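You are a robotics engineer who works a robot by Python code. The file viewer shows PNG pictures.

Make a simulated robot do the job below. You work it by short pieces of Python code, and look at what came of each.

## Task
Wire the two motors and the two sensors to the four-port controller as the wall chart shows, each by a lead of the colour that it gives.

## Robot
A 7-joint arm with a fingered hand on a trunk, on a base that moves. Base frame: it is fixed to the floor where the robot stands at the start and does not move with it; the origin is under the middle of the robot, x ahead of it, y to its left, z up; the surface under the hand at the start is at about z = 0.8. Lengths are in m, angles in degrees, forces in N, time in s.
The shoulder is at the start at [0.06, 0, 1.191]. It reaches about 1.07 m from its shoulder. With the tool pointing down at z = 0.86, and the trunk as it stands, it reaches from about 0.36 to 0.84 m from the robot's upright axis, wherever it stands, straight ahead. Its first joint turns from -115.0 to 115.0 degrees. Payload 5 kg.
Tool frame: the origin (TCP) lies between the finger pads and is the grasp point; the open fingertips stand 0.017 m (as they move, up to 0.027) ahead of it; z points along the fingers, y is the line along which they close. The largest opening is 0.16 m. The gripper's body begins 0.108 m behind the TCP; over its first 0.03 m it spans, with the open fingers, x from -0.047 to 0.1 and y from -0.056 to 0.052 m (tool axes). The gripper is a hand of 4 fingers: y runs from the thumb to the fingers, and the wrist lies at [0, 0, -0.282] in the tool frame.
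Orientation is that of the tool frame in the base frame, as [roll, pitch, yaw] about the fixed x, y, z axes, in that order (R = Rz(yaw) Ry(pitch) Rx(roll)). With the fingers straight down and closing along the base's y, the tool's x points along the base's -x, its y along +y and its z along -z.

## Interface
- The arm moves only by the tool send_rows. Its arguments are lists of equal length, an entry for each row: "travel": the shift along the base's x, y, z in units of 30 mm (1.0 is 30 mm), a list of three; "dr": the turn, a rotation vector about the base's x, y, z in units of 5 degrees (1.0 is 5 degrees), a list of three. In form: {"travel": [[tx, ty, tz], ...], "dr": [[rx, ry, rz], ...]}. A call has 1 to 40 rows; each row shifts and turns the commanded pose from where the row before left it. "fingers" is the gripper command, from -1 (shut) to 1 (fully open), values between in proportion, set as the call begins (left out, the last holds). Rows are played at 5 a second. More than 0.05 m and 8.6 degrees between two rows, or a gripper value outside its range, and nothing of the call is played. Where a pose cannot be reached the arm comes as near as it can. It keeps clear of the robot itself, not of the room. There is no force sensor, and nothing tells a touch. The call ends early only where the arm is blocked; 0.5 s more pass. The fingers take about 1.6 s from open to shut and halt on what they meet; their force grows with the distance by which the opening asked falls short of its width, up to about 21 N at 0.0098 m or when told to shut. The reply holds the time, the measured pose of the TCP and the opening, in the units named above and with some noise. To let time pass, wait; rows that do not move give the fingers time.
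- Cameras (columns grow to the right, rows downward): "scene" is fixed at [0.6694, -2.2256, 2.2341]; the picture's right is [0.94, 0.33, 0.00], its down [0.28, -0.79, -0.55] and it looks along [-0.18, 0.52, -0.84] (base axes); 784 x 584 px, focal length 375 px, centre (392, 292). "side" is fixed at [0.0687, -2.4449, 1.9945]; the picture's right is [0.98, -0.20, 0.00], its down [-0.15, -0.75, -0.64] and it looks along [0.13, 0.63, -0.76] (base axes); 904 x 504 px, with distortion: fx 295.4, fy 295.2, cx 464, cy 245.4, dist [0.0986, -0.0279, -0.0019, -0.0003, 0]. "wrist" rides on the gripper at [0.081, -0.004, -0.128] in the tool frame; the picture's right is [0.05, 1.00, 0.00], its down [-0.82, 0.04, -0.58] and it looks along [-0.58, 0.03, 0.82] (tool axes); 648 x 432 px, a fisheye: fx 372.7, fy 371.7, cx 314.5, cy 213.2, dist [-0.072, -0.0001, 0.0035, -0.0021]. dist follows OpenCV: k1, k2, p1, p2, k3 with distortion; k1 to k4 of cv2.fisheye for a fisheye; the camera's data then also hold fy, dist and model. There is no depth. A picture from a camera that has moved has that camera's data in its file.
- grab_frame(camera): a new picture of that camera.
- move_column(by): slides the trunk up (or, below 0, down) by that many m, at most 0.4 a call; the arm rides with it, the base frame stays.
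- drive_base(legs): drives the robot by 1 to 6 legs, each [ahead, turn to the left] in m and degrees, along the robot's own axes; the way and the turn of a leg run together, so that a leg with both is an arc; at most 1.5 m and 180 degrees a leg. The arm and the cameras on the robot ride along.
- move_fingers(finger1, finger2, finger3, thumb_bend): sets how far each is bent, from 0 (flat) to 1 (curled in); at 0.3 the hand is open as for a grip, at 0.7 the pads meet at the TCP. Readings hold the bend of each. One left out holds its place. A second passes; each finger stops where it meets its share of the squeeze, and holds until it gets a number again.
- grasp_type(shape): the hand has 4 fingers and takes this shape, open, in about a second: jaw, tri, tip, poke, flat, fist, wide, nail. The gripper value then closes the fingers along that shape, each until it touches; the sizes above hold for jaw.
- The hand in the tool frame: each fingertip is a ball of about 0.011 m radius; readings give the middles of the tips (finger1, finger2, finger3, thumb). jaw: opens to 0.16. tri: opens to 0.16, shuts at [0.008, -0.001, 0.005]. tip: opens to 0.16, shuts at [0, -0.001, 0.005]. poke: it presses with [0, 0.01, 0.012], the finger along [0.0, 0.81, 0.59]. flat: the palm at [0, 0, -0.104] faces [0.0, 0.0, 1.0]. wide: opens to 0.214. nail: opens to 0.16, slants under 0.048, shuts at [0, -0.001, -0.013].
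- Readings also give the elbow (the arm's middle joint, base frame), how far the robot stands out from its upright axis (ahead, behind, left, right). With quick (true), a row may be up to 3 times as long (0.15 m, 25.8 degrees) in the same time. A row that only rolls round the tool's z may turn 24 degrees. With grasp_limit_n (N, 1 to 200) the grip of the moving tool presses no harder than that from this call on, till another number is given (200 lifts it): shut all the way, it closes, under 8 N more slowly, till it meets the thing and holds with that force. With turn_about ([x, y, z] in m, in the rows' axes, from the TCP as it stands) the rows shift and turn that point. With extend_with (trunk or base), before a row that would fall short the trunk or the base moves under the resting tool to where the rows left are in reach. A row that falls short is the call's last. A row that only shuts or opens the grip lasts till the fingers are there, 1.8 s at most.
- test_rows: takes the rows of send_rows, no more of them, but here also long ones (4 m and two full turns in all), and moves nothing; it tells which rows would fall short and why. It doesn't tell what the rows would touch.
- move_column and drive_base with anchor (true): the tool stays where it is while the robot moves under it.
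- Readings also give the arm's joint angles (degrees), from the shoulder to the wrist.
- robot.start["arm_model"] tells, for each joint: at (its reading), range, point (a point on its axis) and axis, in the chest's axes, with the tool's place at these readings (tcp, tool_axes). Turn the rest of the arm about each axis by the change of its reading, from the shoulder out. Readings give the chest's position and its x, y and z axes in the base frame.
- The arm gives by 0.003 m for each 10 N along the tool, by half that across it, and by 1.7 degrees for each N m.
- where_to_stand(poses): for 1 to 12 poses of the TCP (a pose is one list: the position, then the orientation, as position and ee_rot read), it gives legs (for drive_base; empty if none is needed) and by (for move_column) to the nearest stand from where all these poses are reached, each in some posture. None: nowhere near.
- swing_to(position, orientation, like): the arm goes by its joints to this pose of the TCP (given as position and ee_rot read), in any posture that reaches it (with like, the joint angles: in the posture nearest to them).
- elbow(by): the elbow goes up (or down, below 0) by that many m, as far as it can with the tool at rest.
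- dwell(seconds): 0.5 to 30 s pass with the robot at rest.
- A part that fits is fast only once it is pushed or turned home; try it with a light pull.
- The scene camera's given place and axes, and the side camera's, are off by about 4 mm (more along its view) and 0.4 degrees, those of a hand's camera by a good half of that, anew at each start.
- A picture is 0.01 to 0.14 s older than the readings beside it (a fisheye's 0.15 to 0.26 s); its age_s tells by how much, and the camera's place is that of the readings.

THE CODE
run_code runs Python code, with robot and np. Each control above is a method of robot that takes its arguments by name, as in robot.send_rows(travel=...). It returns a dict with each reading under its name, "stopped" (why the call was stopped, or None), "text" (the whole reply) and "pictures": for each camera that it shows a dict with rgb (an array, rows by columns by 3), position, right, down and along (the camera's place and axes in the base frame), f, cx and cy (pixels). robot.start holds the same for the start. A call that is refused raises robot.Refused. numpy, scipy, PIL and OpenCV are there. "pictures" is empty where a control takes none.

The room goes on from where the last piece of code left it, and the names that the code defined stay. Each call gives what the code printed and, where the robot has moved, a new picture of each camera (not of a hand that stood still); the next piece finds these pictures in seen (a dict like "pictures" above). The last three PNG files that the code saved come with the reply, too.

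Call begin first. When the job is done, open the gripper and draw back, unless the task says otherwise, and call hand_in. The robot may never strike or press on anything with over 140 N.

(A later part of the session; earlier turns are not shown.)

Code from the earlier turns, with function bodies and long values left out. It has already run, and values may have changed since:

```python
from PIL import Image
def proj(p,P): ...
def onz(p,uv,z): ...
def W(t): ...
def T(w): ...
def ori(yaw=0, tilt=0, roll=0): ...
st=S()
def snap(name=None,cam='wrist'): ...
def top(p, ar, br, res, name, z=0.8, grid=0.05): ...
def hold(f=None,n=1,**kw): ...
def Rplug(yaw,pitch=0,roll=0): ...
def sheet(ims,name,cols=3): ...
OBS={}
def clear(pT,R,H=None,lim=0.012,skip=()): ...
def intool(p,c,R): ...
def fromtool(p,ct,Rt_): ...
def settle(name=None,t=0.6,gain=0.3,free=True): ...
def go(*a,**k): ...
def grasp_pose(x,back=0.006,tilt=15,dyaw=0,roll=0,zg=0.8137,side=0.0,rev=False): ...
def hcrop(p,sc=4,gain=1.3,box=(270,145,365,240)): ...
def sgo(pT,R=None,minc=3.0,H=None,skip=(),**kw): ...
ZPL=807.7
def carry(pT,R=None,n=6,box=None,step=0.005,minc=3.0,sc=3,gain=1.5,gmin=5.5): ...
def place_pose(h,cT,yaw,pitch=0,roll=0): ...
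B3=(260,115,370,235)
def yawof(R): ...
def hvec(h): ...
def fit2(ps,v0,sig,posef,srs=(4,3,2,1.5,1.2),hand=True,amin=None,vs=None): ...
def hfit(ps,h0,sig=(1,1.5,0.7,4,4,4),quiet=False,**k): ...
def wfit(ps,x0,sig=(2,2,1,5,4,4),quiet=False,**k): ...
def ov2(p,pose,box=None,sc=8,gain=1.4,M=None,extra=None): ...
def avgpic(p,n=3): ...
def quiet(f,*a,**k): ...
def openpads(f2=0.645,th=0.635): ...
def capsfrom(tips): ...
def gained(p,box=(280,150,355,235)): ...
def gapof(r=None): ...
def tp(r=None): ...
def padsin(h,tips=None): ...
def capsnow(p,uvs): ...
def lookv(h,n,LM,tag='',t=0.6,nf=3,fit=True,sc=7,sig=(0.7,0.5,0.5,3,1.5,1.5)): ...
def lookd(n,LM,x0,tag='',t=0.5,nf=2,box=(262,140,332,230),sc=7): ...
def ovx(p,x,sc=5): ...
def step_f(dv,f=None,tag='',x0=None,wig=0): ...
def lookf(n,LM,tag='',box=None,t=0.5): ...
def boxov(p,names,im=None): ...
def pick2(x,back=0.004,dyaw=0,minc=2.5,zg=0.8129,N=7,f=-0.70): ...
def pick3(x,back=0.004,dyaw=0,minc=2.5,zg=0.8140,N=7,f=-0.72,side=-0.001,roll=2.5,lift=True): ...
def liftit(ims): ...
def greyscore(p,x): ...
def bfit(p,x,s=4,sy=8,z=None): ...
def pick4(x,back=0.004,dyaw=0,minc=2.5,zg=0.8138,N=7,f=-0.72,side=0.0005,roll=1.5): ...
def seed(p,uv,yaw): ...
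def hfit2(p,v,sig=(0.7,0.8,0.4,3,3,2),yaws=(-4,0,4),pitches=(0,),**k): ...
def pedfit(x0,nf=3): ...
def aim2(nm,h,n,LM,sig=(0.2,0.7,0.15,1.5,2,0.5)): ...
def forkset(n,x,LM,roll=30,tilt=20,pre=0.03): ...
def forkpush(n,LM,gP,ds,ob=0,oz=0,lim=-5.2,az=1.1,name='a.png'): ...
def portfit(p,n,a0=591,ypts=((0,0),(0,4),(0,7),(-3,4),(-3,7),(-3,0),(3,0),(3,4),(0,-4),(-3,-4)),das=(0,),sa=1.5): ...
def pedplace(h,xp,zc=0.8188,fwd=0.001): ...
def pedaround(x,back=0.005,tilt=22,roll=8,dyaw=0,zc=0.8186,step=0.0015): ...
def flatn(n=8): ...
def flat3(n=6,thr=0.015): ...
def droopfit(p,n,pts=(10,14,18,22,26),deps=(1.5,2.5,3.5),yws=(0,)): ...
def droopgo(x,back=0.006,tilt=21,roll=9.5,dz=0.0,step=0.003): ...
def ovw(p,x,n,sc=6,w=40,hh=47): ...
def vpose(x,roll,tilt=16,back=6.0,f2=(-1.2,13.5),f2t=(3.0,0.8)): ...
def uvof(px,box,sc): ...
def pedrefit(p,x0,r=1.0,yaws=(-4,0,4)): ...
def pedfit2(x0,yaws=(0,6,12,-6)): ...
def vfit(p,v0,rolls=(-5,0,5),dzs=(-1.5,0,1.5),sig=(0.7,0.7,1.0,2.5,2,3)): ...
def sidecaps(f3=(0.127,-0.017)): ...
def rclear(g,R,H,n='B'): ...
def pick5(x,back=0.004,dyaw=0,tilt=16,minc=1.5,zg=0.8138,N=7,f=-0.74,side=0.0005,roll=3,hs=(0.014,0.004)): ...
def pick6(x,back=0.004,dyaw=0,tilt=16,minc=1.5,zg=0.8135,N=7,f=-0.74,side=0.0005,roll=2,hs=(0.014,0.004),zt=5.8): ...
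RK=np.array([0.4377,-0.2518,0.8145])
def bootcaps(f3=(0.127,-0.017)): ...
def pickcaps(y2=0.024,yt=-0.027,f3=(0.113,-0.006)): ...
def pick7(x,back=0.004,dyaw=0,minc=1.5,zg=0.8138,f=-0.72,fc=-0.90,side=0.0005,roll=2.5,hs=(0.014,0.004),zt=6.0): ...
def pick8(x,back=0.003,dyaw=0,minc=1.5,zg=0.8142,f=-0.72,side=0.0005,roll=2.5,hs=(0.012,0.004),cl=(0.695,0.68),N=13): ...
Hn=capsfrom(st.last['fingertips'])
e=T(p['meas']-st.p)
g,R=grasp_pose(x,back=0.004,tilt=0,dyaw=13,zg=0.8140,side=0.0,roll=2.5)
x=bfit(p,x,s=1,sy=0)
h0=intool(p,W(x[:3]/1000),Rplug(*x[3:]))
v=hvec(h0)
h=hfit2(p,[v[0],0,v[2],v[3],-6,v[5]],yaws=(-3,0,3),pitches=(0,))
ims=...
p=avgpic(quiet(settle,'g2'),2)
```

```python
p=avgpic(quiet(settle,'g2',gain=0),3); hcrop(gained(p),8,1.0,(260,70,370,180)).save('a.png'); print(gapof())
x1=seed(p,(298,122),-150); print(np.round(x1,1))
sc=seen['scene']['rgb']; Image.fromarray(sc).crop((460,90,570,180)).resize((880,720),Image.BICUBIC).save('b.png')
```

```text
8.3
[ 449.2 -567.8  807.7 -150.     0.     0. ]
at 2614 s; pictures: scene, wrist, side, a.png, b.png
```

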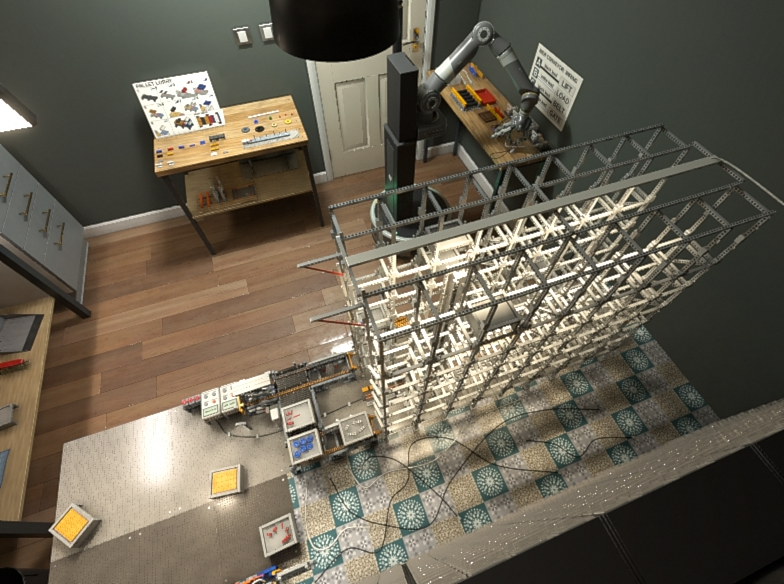

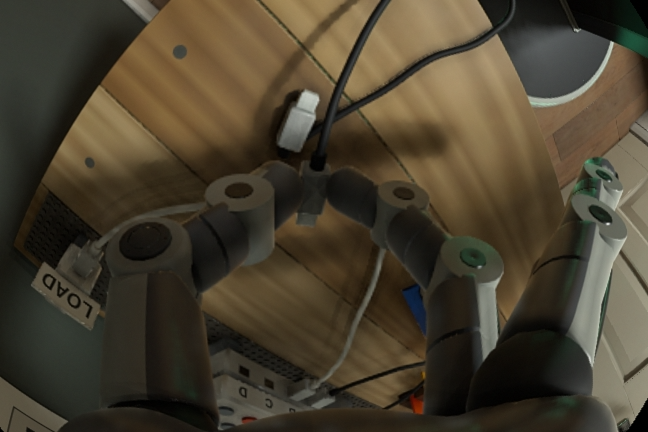

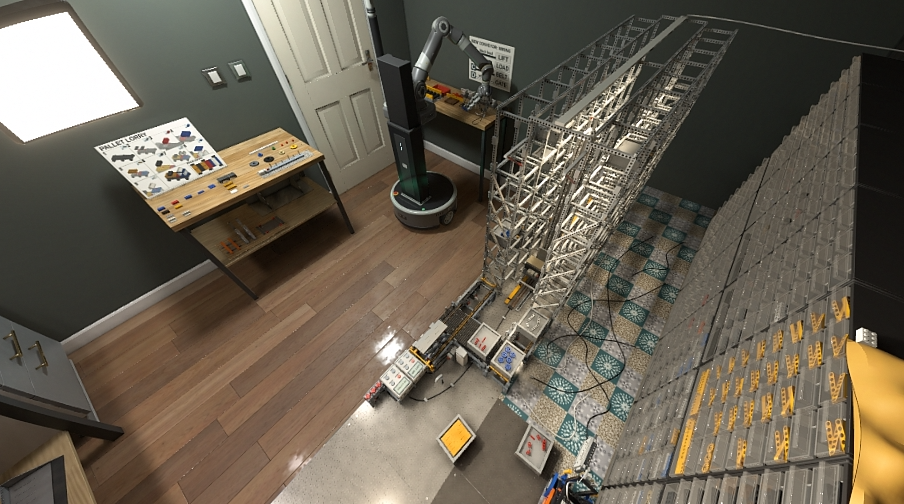

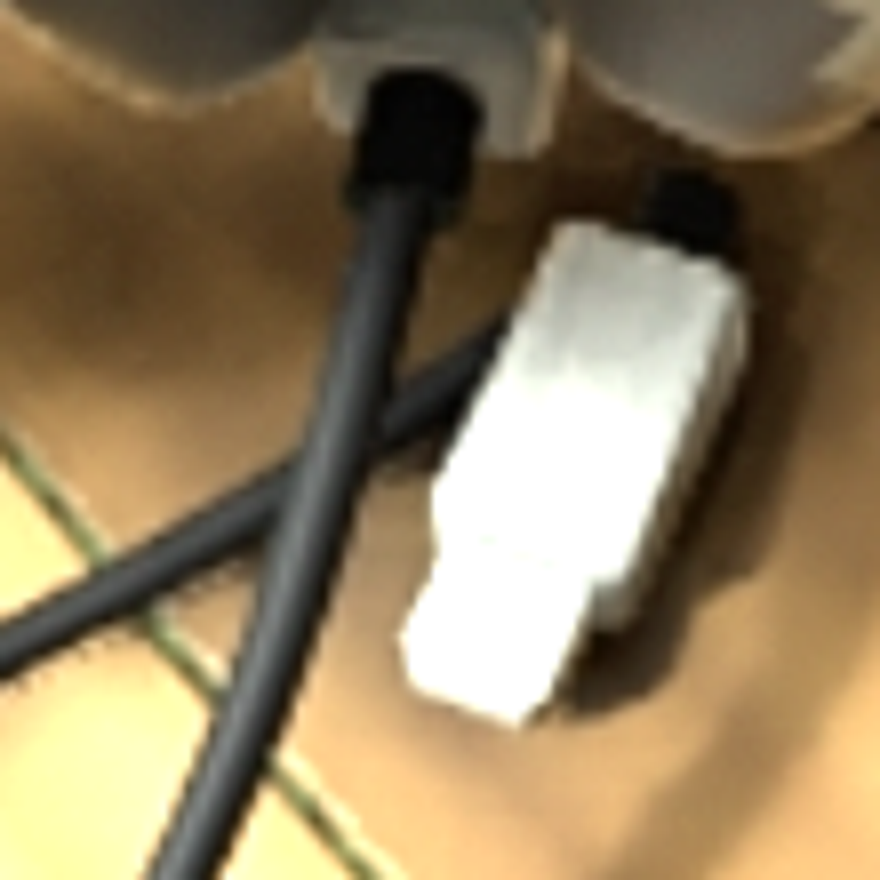

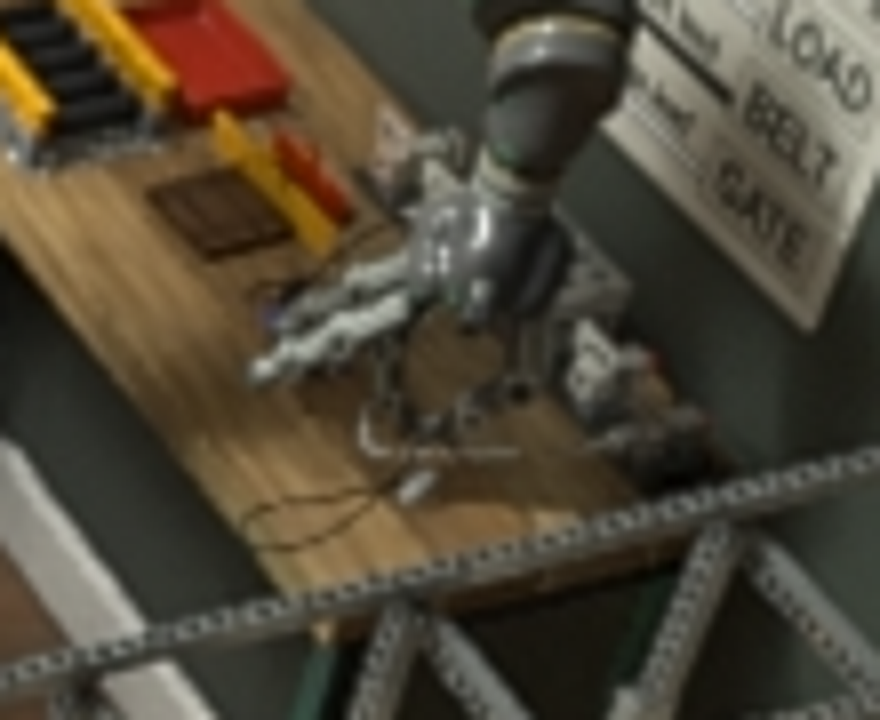

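```python
ims=carry([0.42,-0.48,0.858],ori(55,0,2.5),n=2,box=B3,minc=3,step=0.008); pa=snap()
if carry.ok: ims+=carry([0.405,-0.40,0.862],ori(55,0,2.5),n=2,box=B3,minc=3,step=0.008)
p=avgpic(quiet(settle,'g2'),2); sheet(ims,'a.png',5); top(gained(p),(0.30,0.60),(-0.68,-0.25),0.0005,'b.png',z=0.81,grid=0.05)
sc=robot.grab_frame(camera='scene')['pictures']['scene']['rgb']; Image.fromarray(sc).crop((460,90,570,180)).resize((880,720),Image.BICUBIC).save('c.png')
```

```text
gaps [np.float64(8.3), np.float64(8.3)] [0.0002 0.0151 0.0071] [ 0.0003 -0.0172  0.0051]
gaps [np.float64(8.3), np.float64(8.3)] [0.0002 0.0151 0.0071] [ 0.0003 -0.0172  0.0051]
at 2621 s; pictures: scene, wrist, side, a.png, b.png, c.png
```

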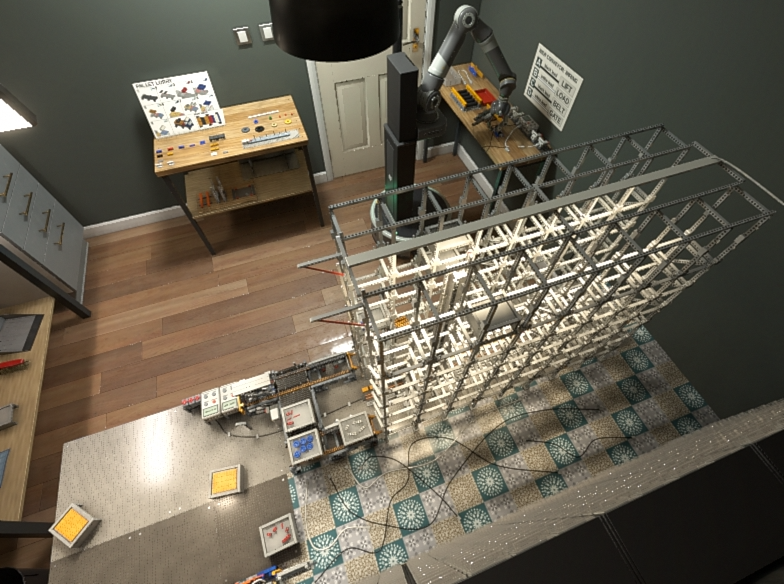

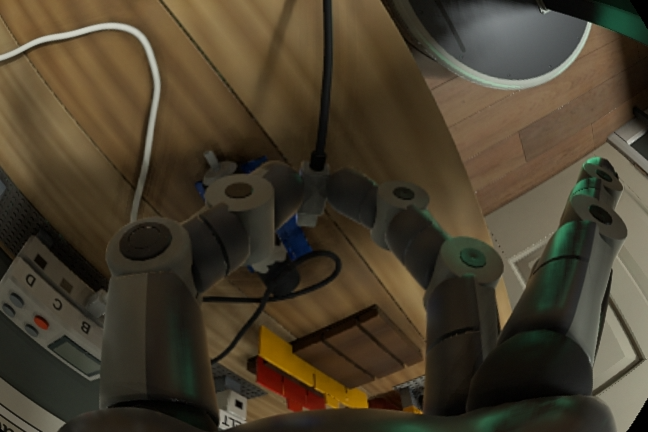

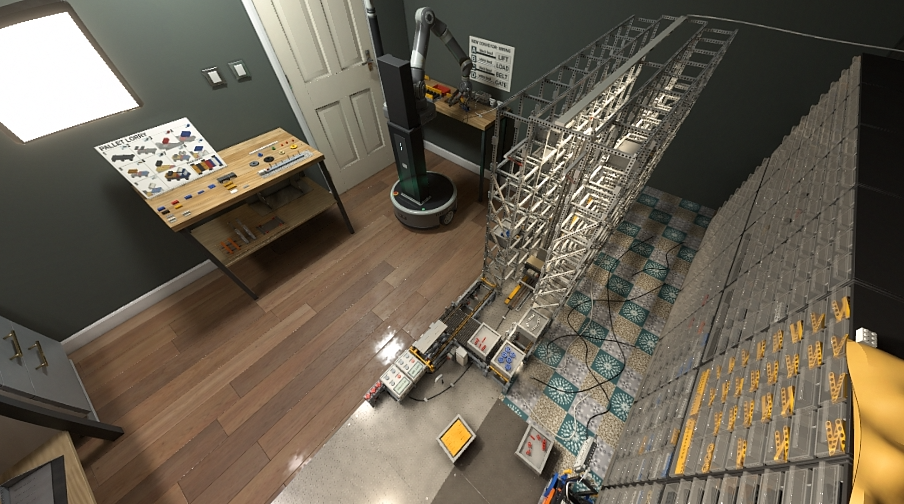

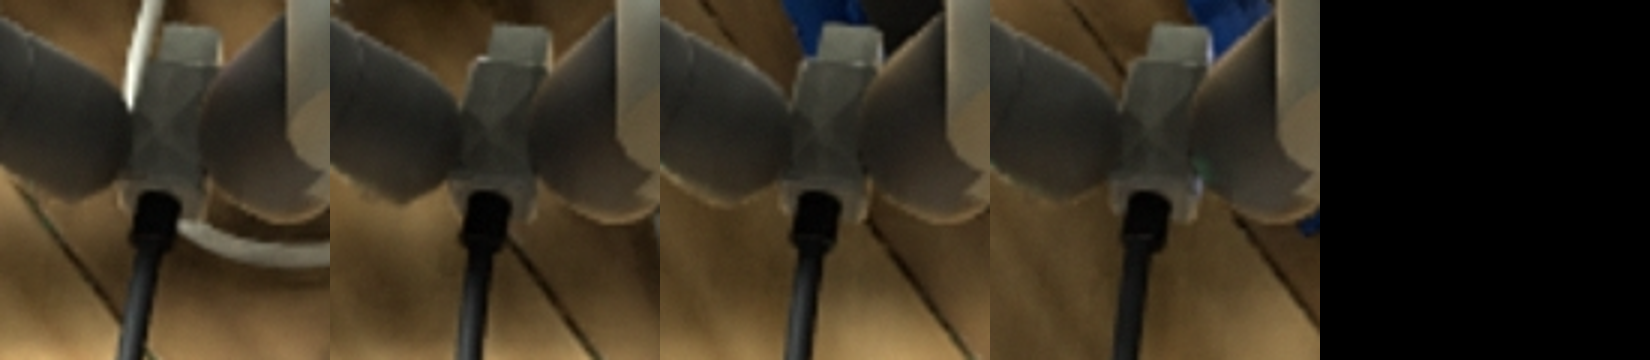

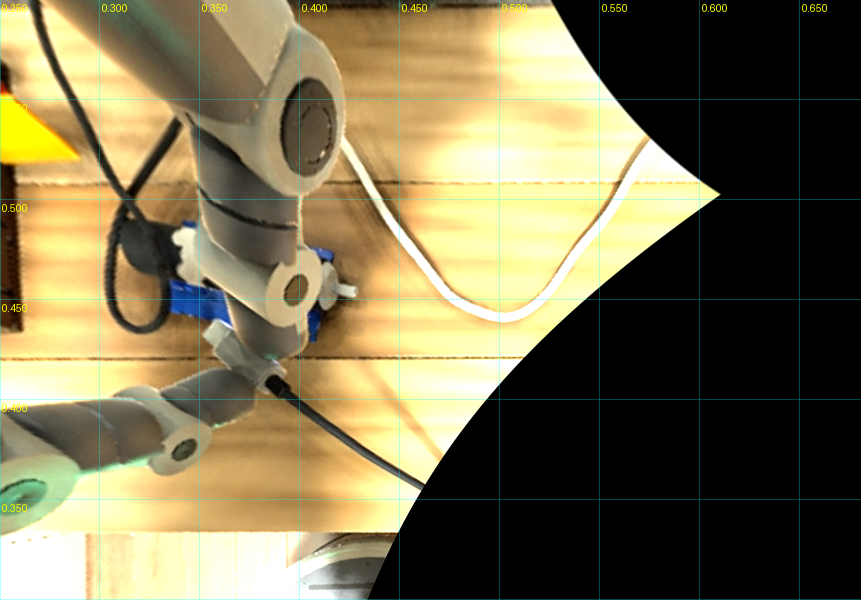

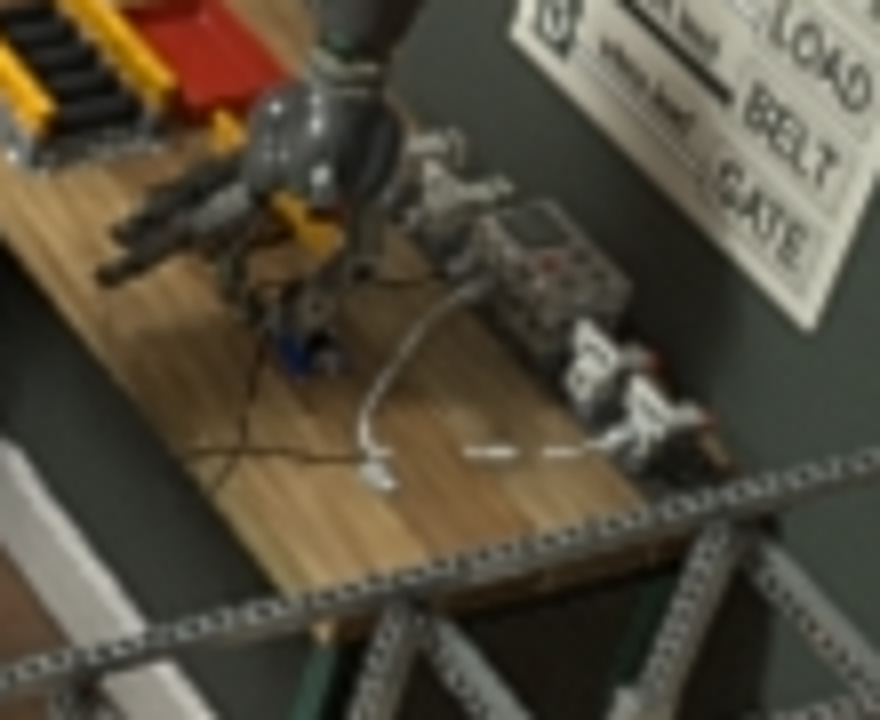

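```python
def scn(box=(455,85,575,185),k=5):
    return Image.fromarray(robot.grab_frame(camera='scene')['pictures']['scene']['rgb']).crop(box).resize(((box[2]-box[0])*k,(box[3]-box[1])*k),Image.BICUBIC)
S=[]; ims=[]
for pos in ([0.44,-0.45,0.885],[0.51,-0.47,0.90],[0.53,-0.47,0.96]):
    ims+=carry(pos,ori(45,0,2.5),n=1,box=B3,minc=3,step=0.008); S.append(scn())
    if not carry.ok: break
sheet(S,'c.png',3); sheet(ims,'a.png',5)
```

```text
gaps [np.float64(8.3)] [0.0002 0.0151 0.0071] [ 0.0003 -0.0172  0.0051]
gaps [np.float64(8.3)] [0.0002 0.0151 0.0071] [ 0.0003 -0.0172  0.0051]
gaps [np.float64(8.3)] [0.0002 0.0151 0.0071] [ 0.0003 -0.0172  0.0051]
at 2628 s; pictures: scene, wrist, side, c.png, a.png
```

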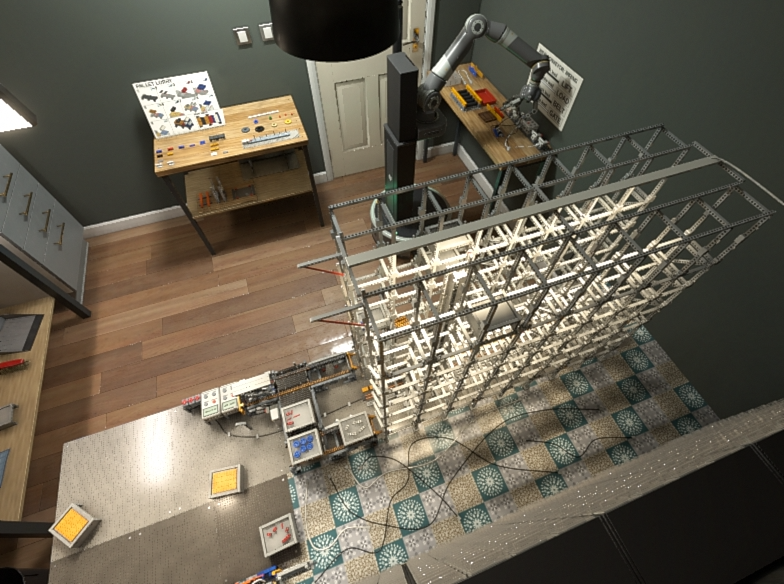

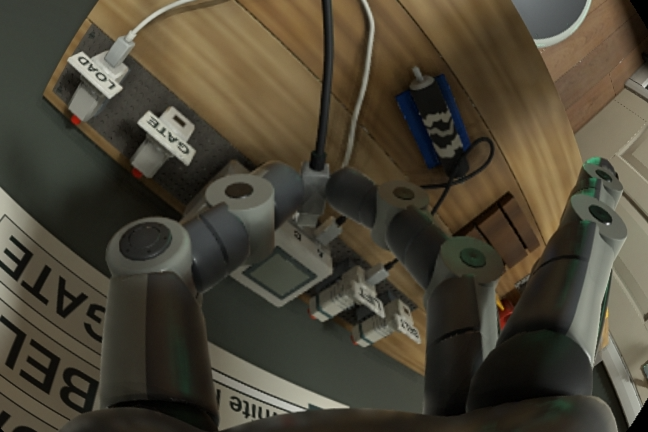

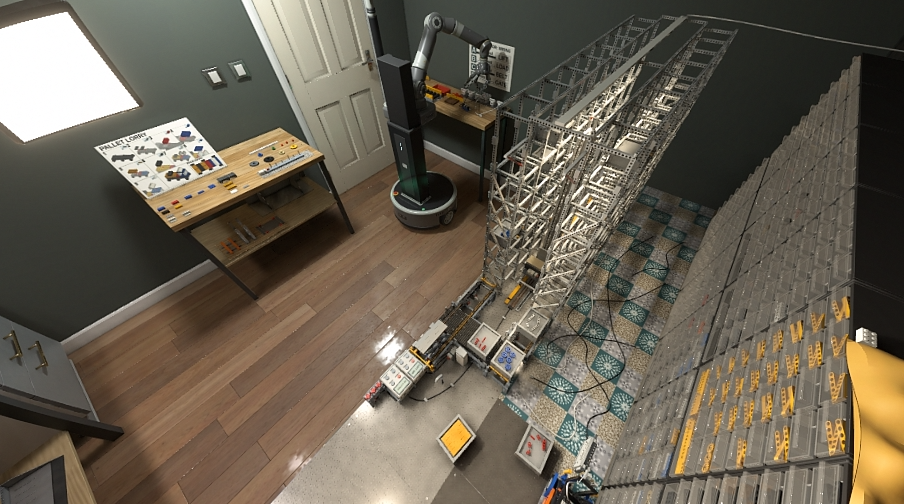

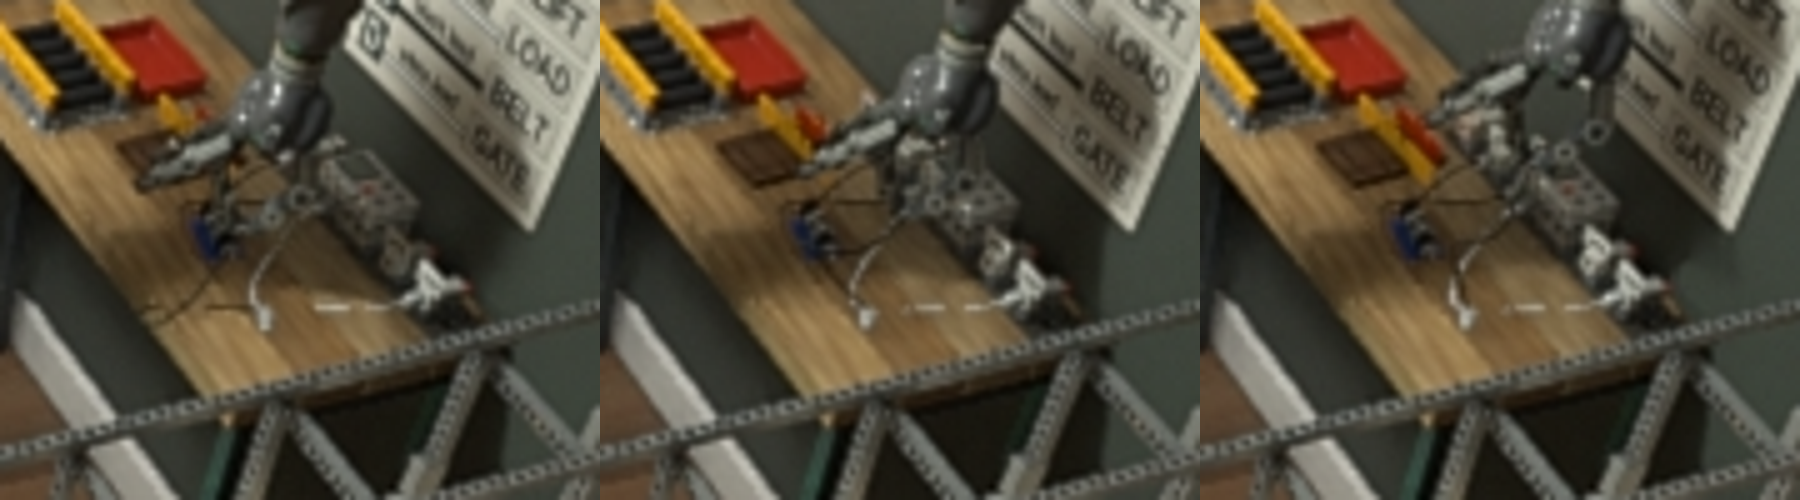

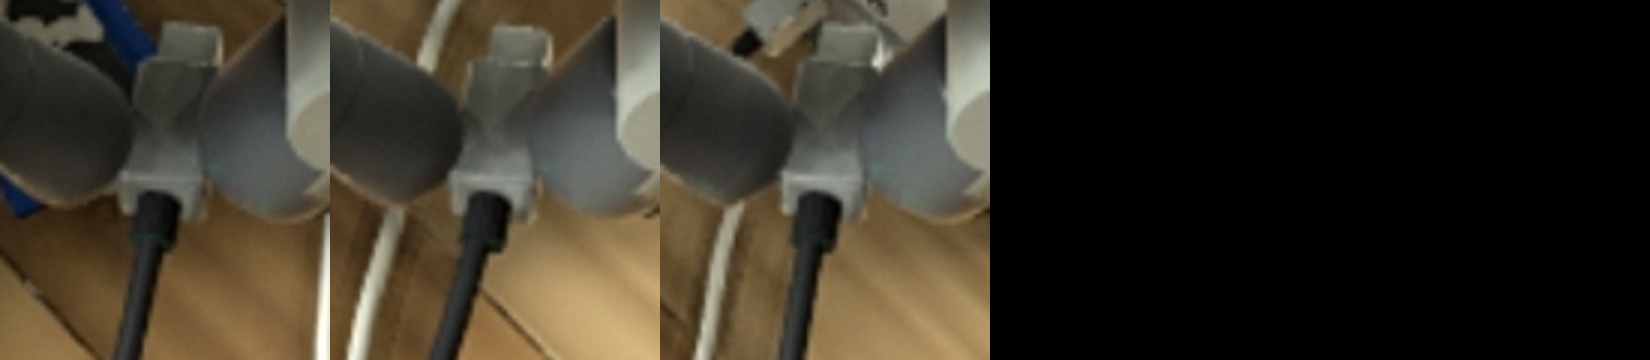

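```python
def avgcam(cam,box,k,n=4):
    A=np.mean([robot.grab_frame(camera=cam)['pictures'][cam]['rgb'].astype(float) for _ in range(n)],0)[box[1]:box[3],box[0]:box[2]]
    A=((A/np.percentile(A,98)).clip(0,1)**0.8*255).astype(np.uint8); return Image.fromarray(A).resize((A.shape[1]*k,A.shape[0]*k),Image.LANCZOS)
sheet([avgcam('scene',(475,105,545,170),12,3),avgcam('side',(450,70,510,125),14,3)],'c.png',2); print(gapof())
```

```text
8.3
at 2628 s; pictures: c.png
```

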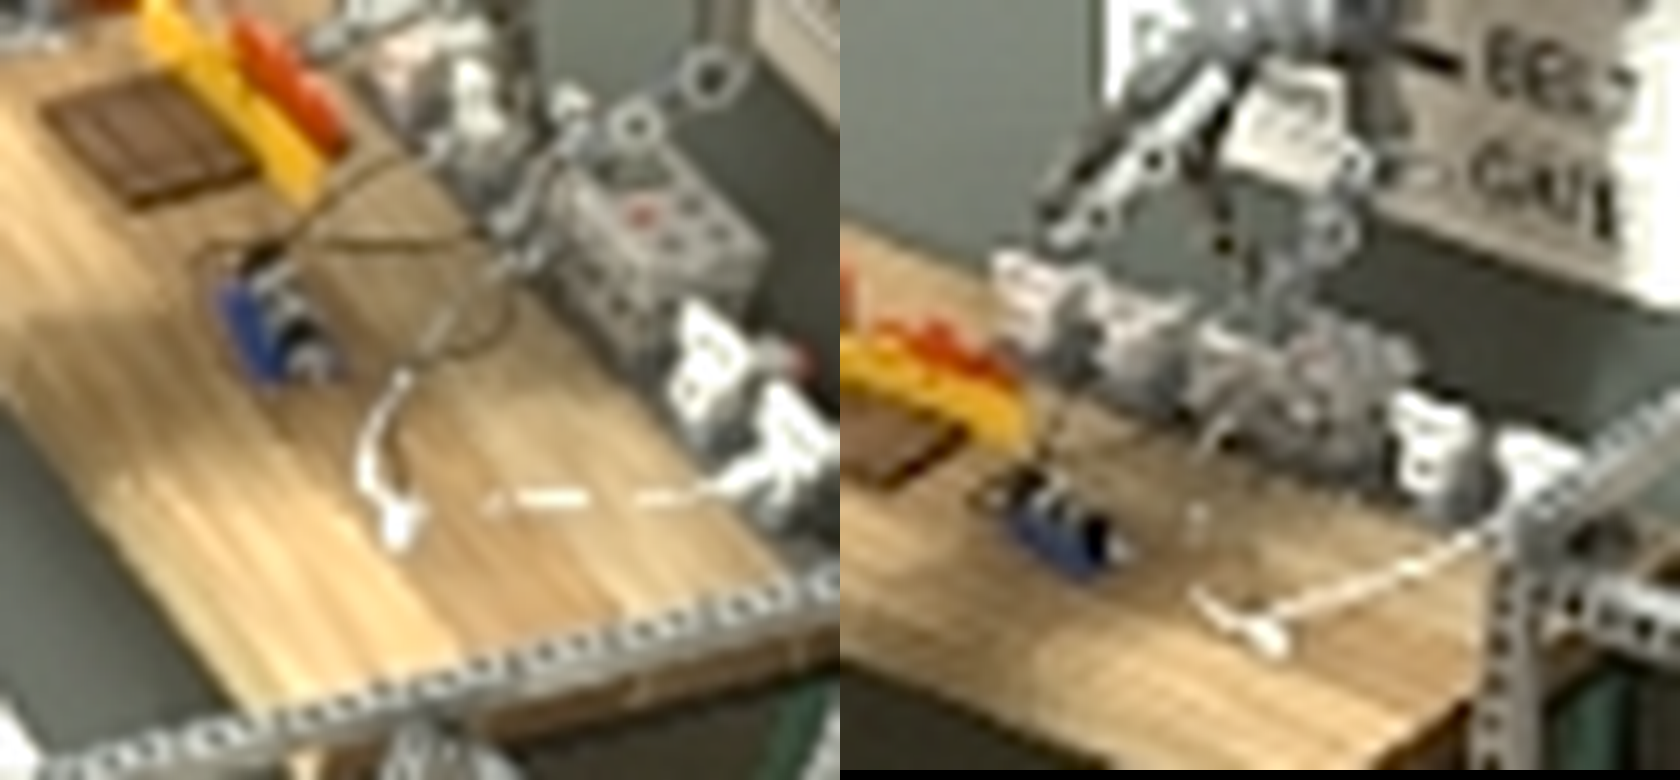

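```python
S=[]; ims=[]
for pos,yw in (([0.47,-0.38,0.97],60),([0.415,-0.29,0.94],68),([0.41,-0.255,0.885],68)):
    ims+=carry(pos,ori(yw,0,2.5),n=1,box=B3,minc=3,step=0.008); S.append(avgcam('scene',(465,100,545,170),7,2))
    if not carry.ok: break
sheet(S,'c.png',3); sheet(ims,'a.png',5)
```

```text
gaps [np.float64(8.3)] [0.0002 0.0151 0.0071] [ 0.0003 -0.0172  0.0051]
gaps [np.float64(8.3)] [0.0002 0.0151 0.0071] [ 0.0003 -0.0172  0.0051]
gaps [np.float64(8.3)] [0.0002 0.0151 0.0071] [ 0.0003 -0.0172  0.0051]
at 2637 s; pictures: scene, wrist, side, c.png, a.png
```

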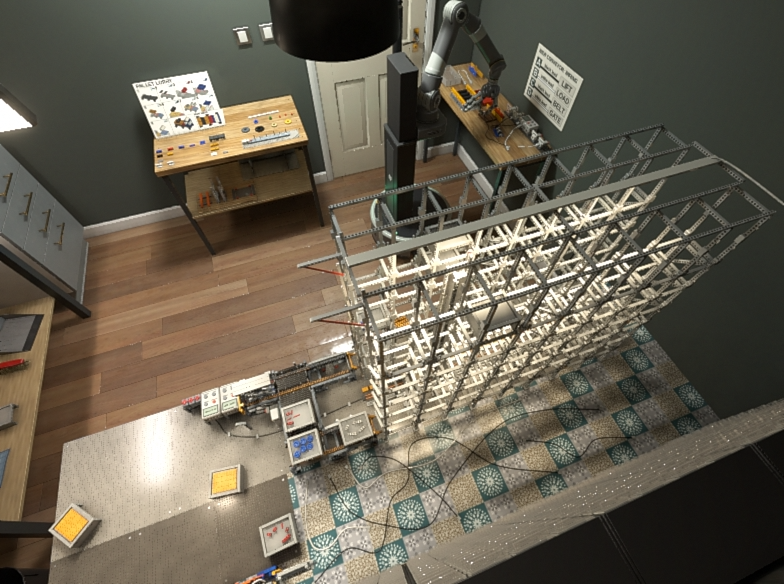

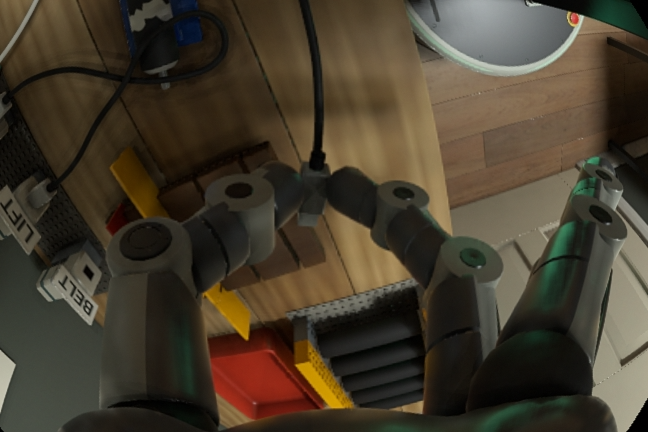

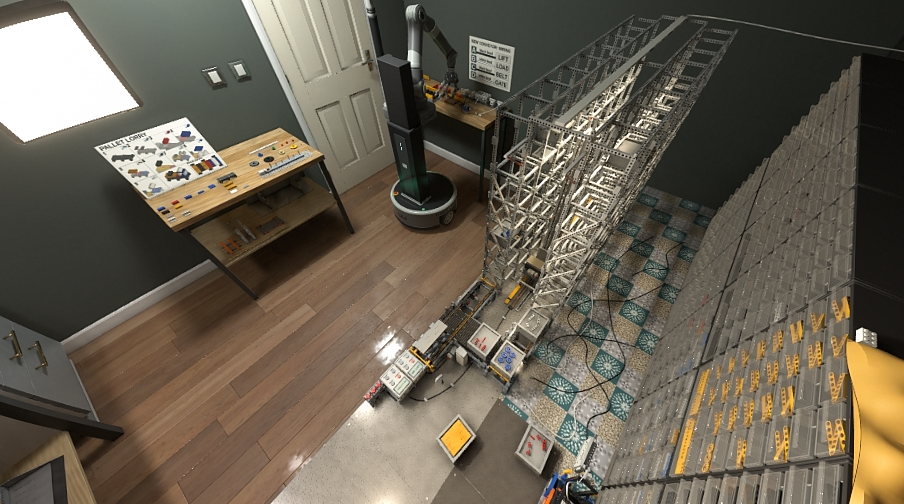

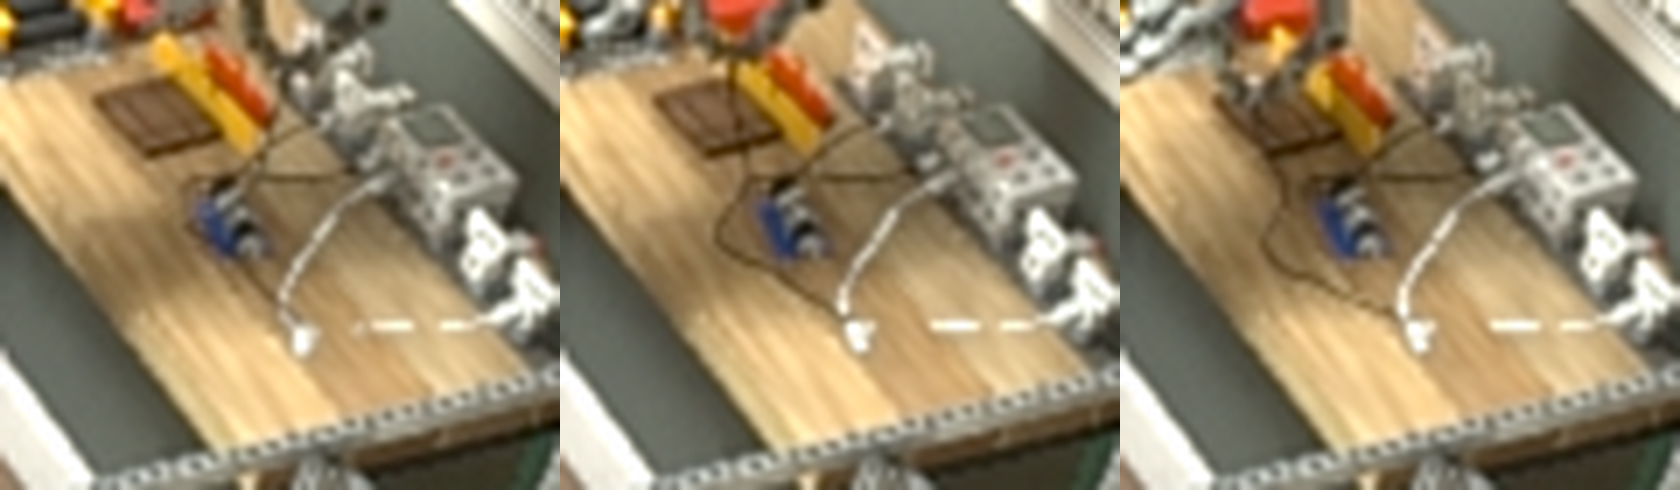

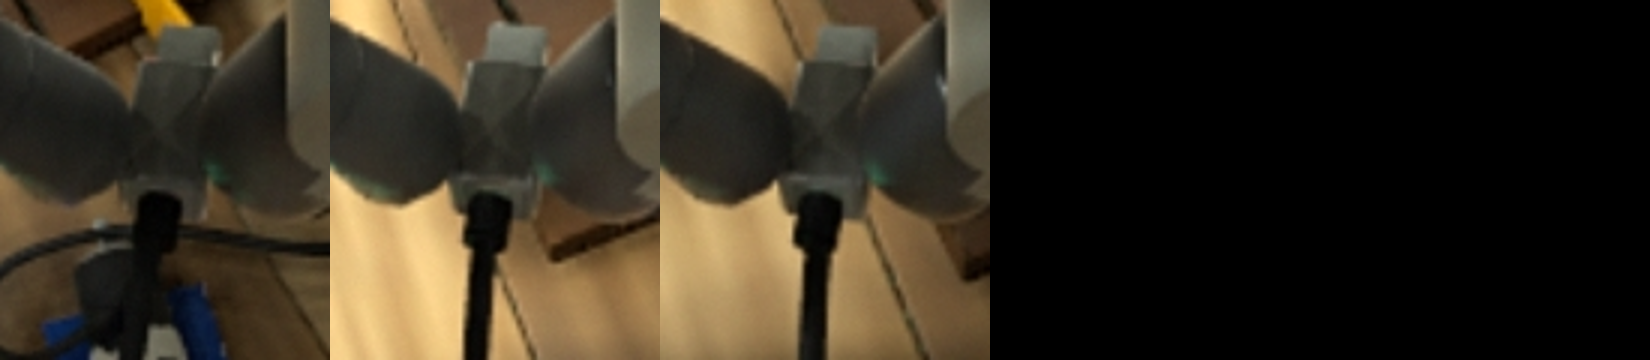

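```python
ZR=820.05
def rackc(yaw=50,s0=0.0): return RK+np.array([np.cos(np.radians(yaw)),np.sin(np.radians(yaw)),0])*(0.01085+s0)+[0,0,0.00555]
def rackpoly():
    Rr=OBS['pallet'][2]; return [W(RK+Rr@np.array(v)) for v in ([0.03,0,0],[0,0,0],[0,0.03,0],[0,0,0])]
p=avgpic(quiet(settle,'g3'),3); h=hfit2(p,hvec(h),yaws=(-3,0,3),pitches=(0,3))
g,R=place_pose(h,rackc(50),50); print(np.round(g,4),yawof(R),clear(g,R,capsfrom(st.last['fingertips']),lim=0.006))
ims=carry(g+[0,0,0.012],R,n=2,box=B3,minc=1,step=0.006)
p=avgpic(quiet(settle,'g3'),3); h=hfit([gained(p)],h,sig=(0.5,1.0,0.3,3,3,1.5)); ov2(gained(p),fromtool(p,*h),box=(250,110,380,250),sc=6,gain=1.0,extra=[np.array(rackpoly())]).save('a.png')
```

```text
h [-3.8 -1.3 11.8  0.5 -8.1 -2.6] n 30 med 0.17 pads [-6.2 15.5  5.4] [ -1.7 -16.6   6. ]
[ 0.442  -0.2463  0.8319] 58.132998438924794 {'f2/pallet': 2.6, 'th/pallet': -0.7}
gaps [np.float64(8.3), np.float64(8.3)] [0.0002 0.0151 0.0071] [ 0.0003 -0.0172  0.0051]
hand xyz,pitch,yaw,roll [-3.75 -0.8  11.7   0.54 -5.16 -3.21] sd [0.19 0.05 0.27 0.54 0.24 1.  ] n 33 med 0.17
at 2641 s; pictures: scene, wrist, side, a.png
```

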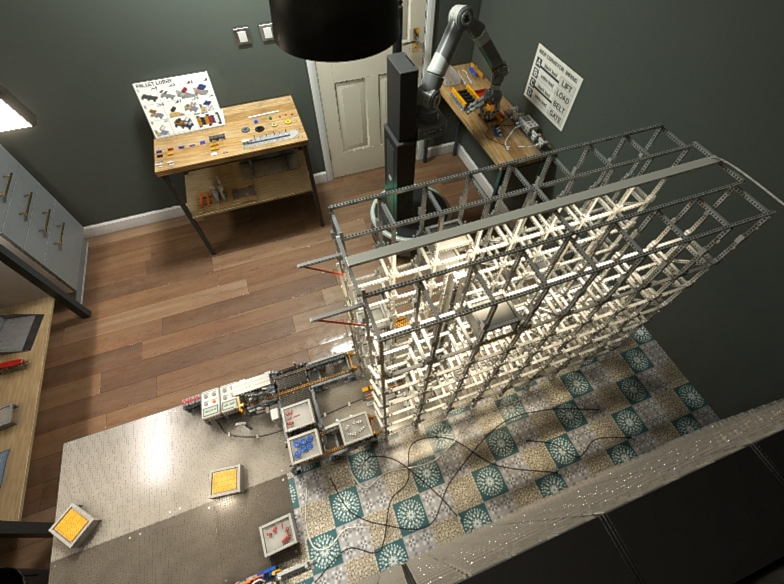

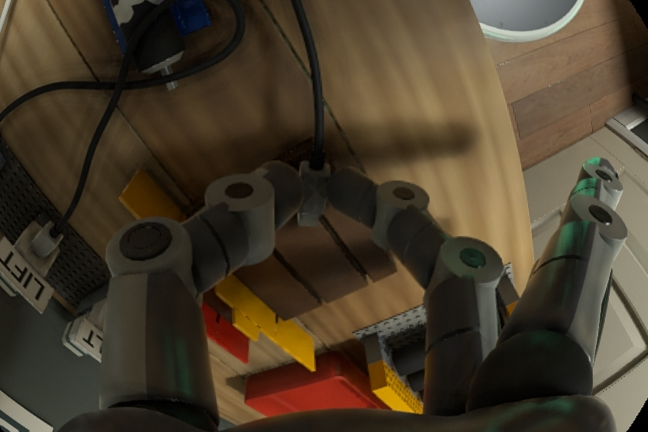

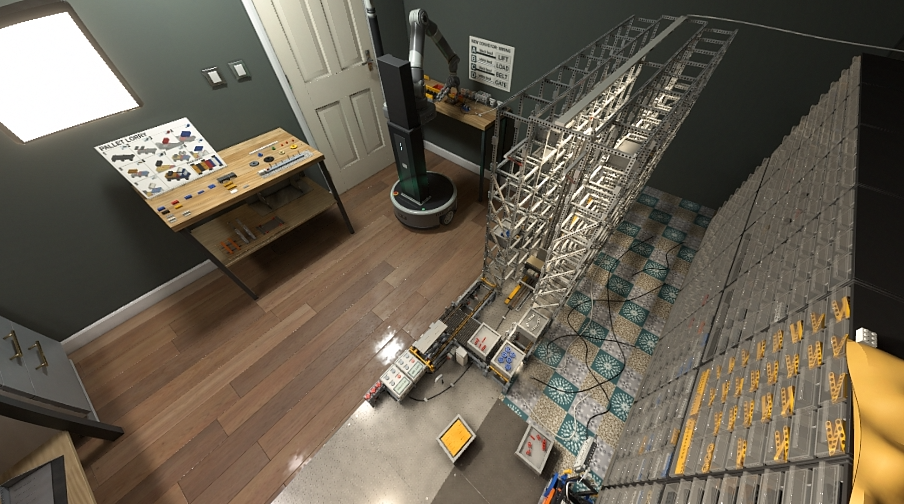

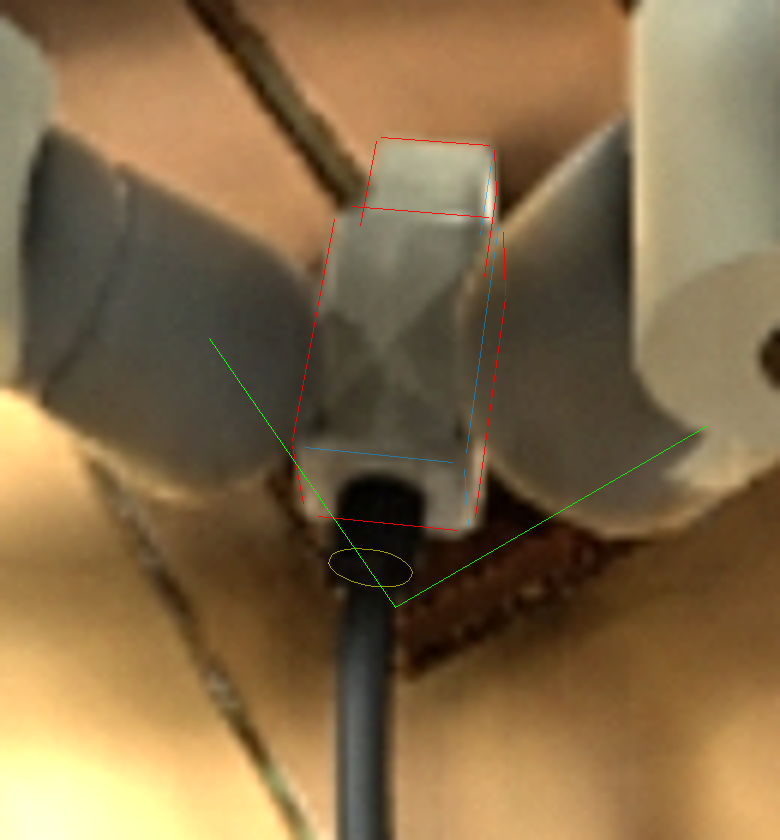

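```python
def rackfit(x0,yaws=(0,4,-4),r=1.5,nf=3,p=None):
    p=p or avgpic(quiet(settle,'g',gain=0,free=True),nf); q=gained(p); best=None; u=np.array([np.cos(np.radians(x0[3])),np.sin(np.radians(x0[3]))])
    for yw in yaws:
      for da in (-r,0,r):
        for db in (-r*0.7,r*0.7):
            xx=wfit([q],[x0[0]+da*u[0]-db*u[1],x0[1]+da*u[1]+db*u[0],ZR,x0[3]+yw,0,0],sig=(1.2,1.2,0.1,3,0.5,0.5),quiet=True,srs=(2.5,2,1.5,1.2)); s=fit2.n/(fit2.med+0.2)
            if best is None or s>best[0]: best=(s,xx,fit2.n,fit2.med)
    xx=best[1]; hh=intool(p,W(xx[:3]/1000),Rplug(*xx[3:])); print(np.round(xx,1),'n',best[2],'med %.2f'%best[3],'h',np.round(hvec(hh),1),*padsin(hh),'dev',np.round(p['dev'],1))
    c=proj(p,W(xx[:3]/1000)).astype(int); rackfit.im=ov2(q,fromtool(p,*hh),box=(c[0]-55,c[1]-65,c[0]+55,c[1]+50),sc=5,gain=1.0,extra=[np.array(rackpoly())]); rackfit.p=p; return xx,hh
g,R=place_pose(h,rackc(50,0.0005),50)
go(g+[0,0,0.003],R,step=0.002); go(g+[0,0,-0.0002],R,step=0.001); i0=hcrop(gained(snap()),5,1.0,(255,125,365,240))
hold(None,1,grasp_limit_n=200); openpads(); print(gapof(),st.last['bend'])
x,hh=rackfit(np.r_[rackc(50,0.0005)*1000,50,0,0]); sheet([i0,rackfit.im],'a.png',2)
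```

```text
24.6 [0.0, 0.64, 0.0, 0.63]
[ 445.4 -244.9  820.    46.6    0.    -0. ] n 21 med 0.08 h [-1.4 -2.4 11.6  0.6 -8.4 -3.3] [-4.7 23.2  7.8] [  2.  -24.9   5.8] dev [0.8 2.1 0.4]
at 2647 s; pictures: scene, wrist, side, a.png
```

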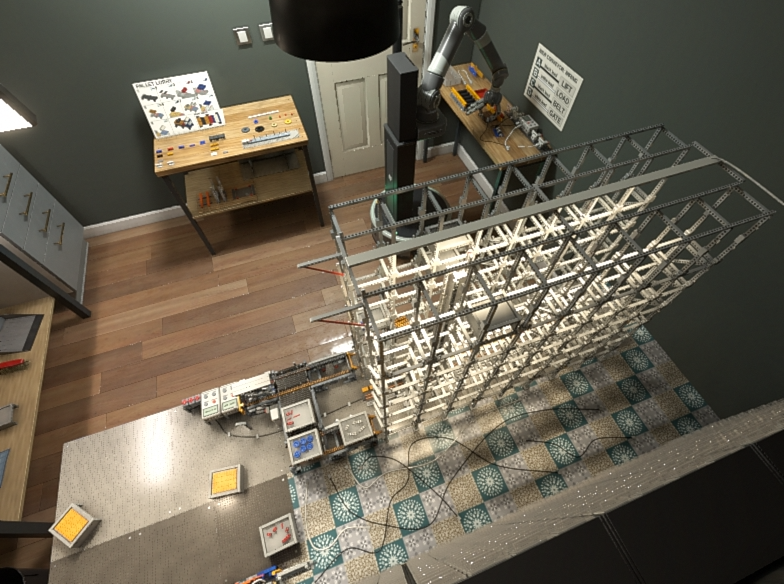

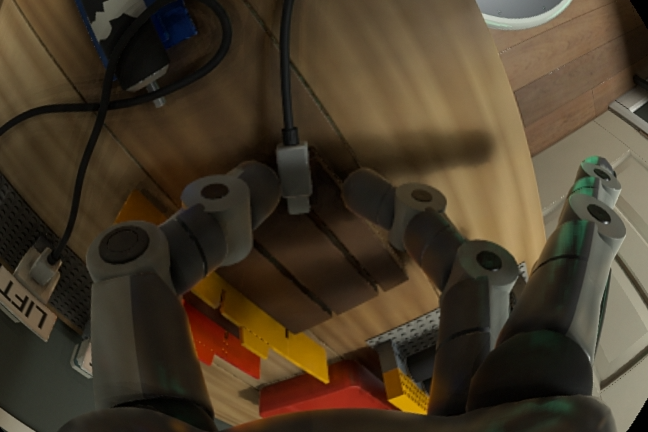

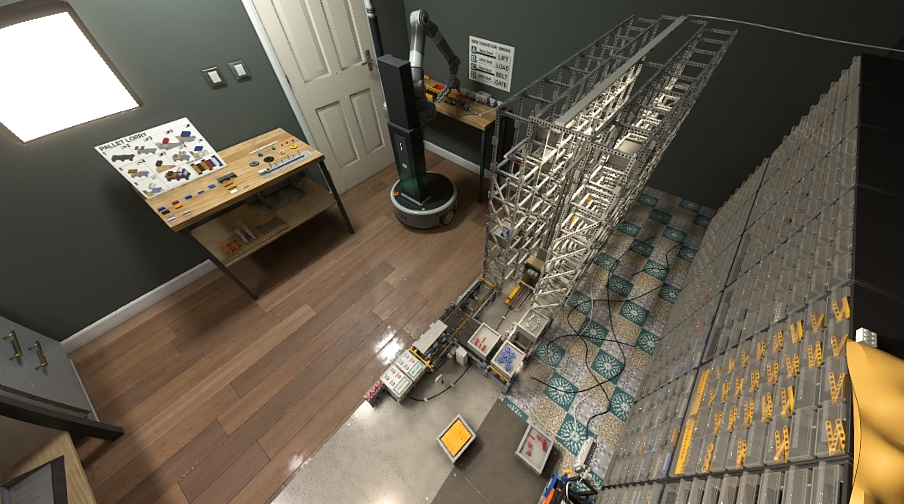

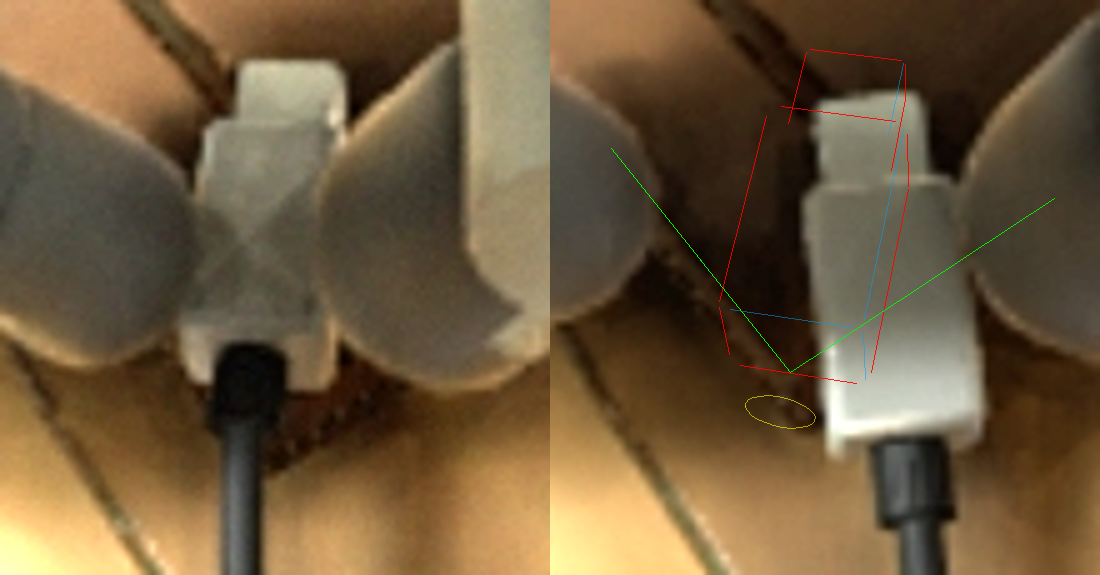

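```python
def freefit(p,uv,yaws,pitches,zs,rolls=(0,),top=3,sig=(2,2,2,5,5,5)):
    q=gained(p); res=[]
    for z in zs:
        c=T(onz(p,np.array(uv,float),z/1000))*1000
        for yw in yaws:
            for pt in pitches:
              for rl in rolls:
                x=wfit([q],[c[0],c[1],z,yw,pt,rl],sig=sig,srs=(4,3,2,1.5,1.2),quiet=True); res.append((fit2.n/(fit2.med+0.15),x,fit2.n))
    res.sort(key=lambda r:-r[0])
    for s,x,n in res[:top]: print('  s %.0f n %d'%(s,n),np.round(x,1))
    return res[0][1]
def ovr(p,x,sc=5):
    c=proj(p,W(np.array(x[:3])/1000)).astype(int); return ov2(gained(p),(W(np.array(x[:3])/1000),Rplug(*x[3:])),box=(c[0]-55,c[1]-65,c[0]+55,c[1]+50),sc=sc,gain=1.0,extra=[np.array(rackpoly())])
p=avgpic(quiet(settle,'g',gain=0),3)
x=freefit(p,(294,168),(58,64),(0,12,24),(815,818,821)); ovr(p,x,7).save('a.png')
```

```text
s 199 n 66 [ 445.6 -256.4  823.9   63.3   12.7    0.1]
  s 196 n 66 [ 445.6 -256.4  823.9   63.3   12.7    0.1]
  s 189 n 65 [ 445.5 -256.5  824.2   63.2   12.     0. ]
at 2648 s; pictures: scene, wrist, side, a.png
```

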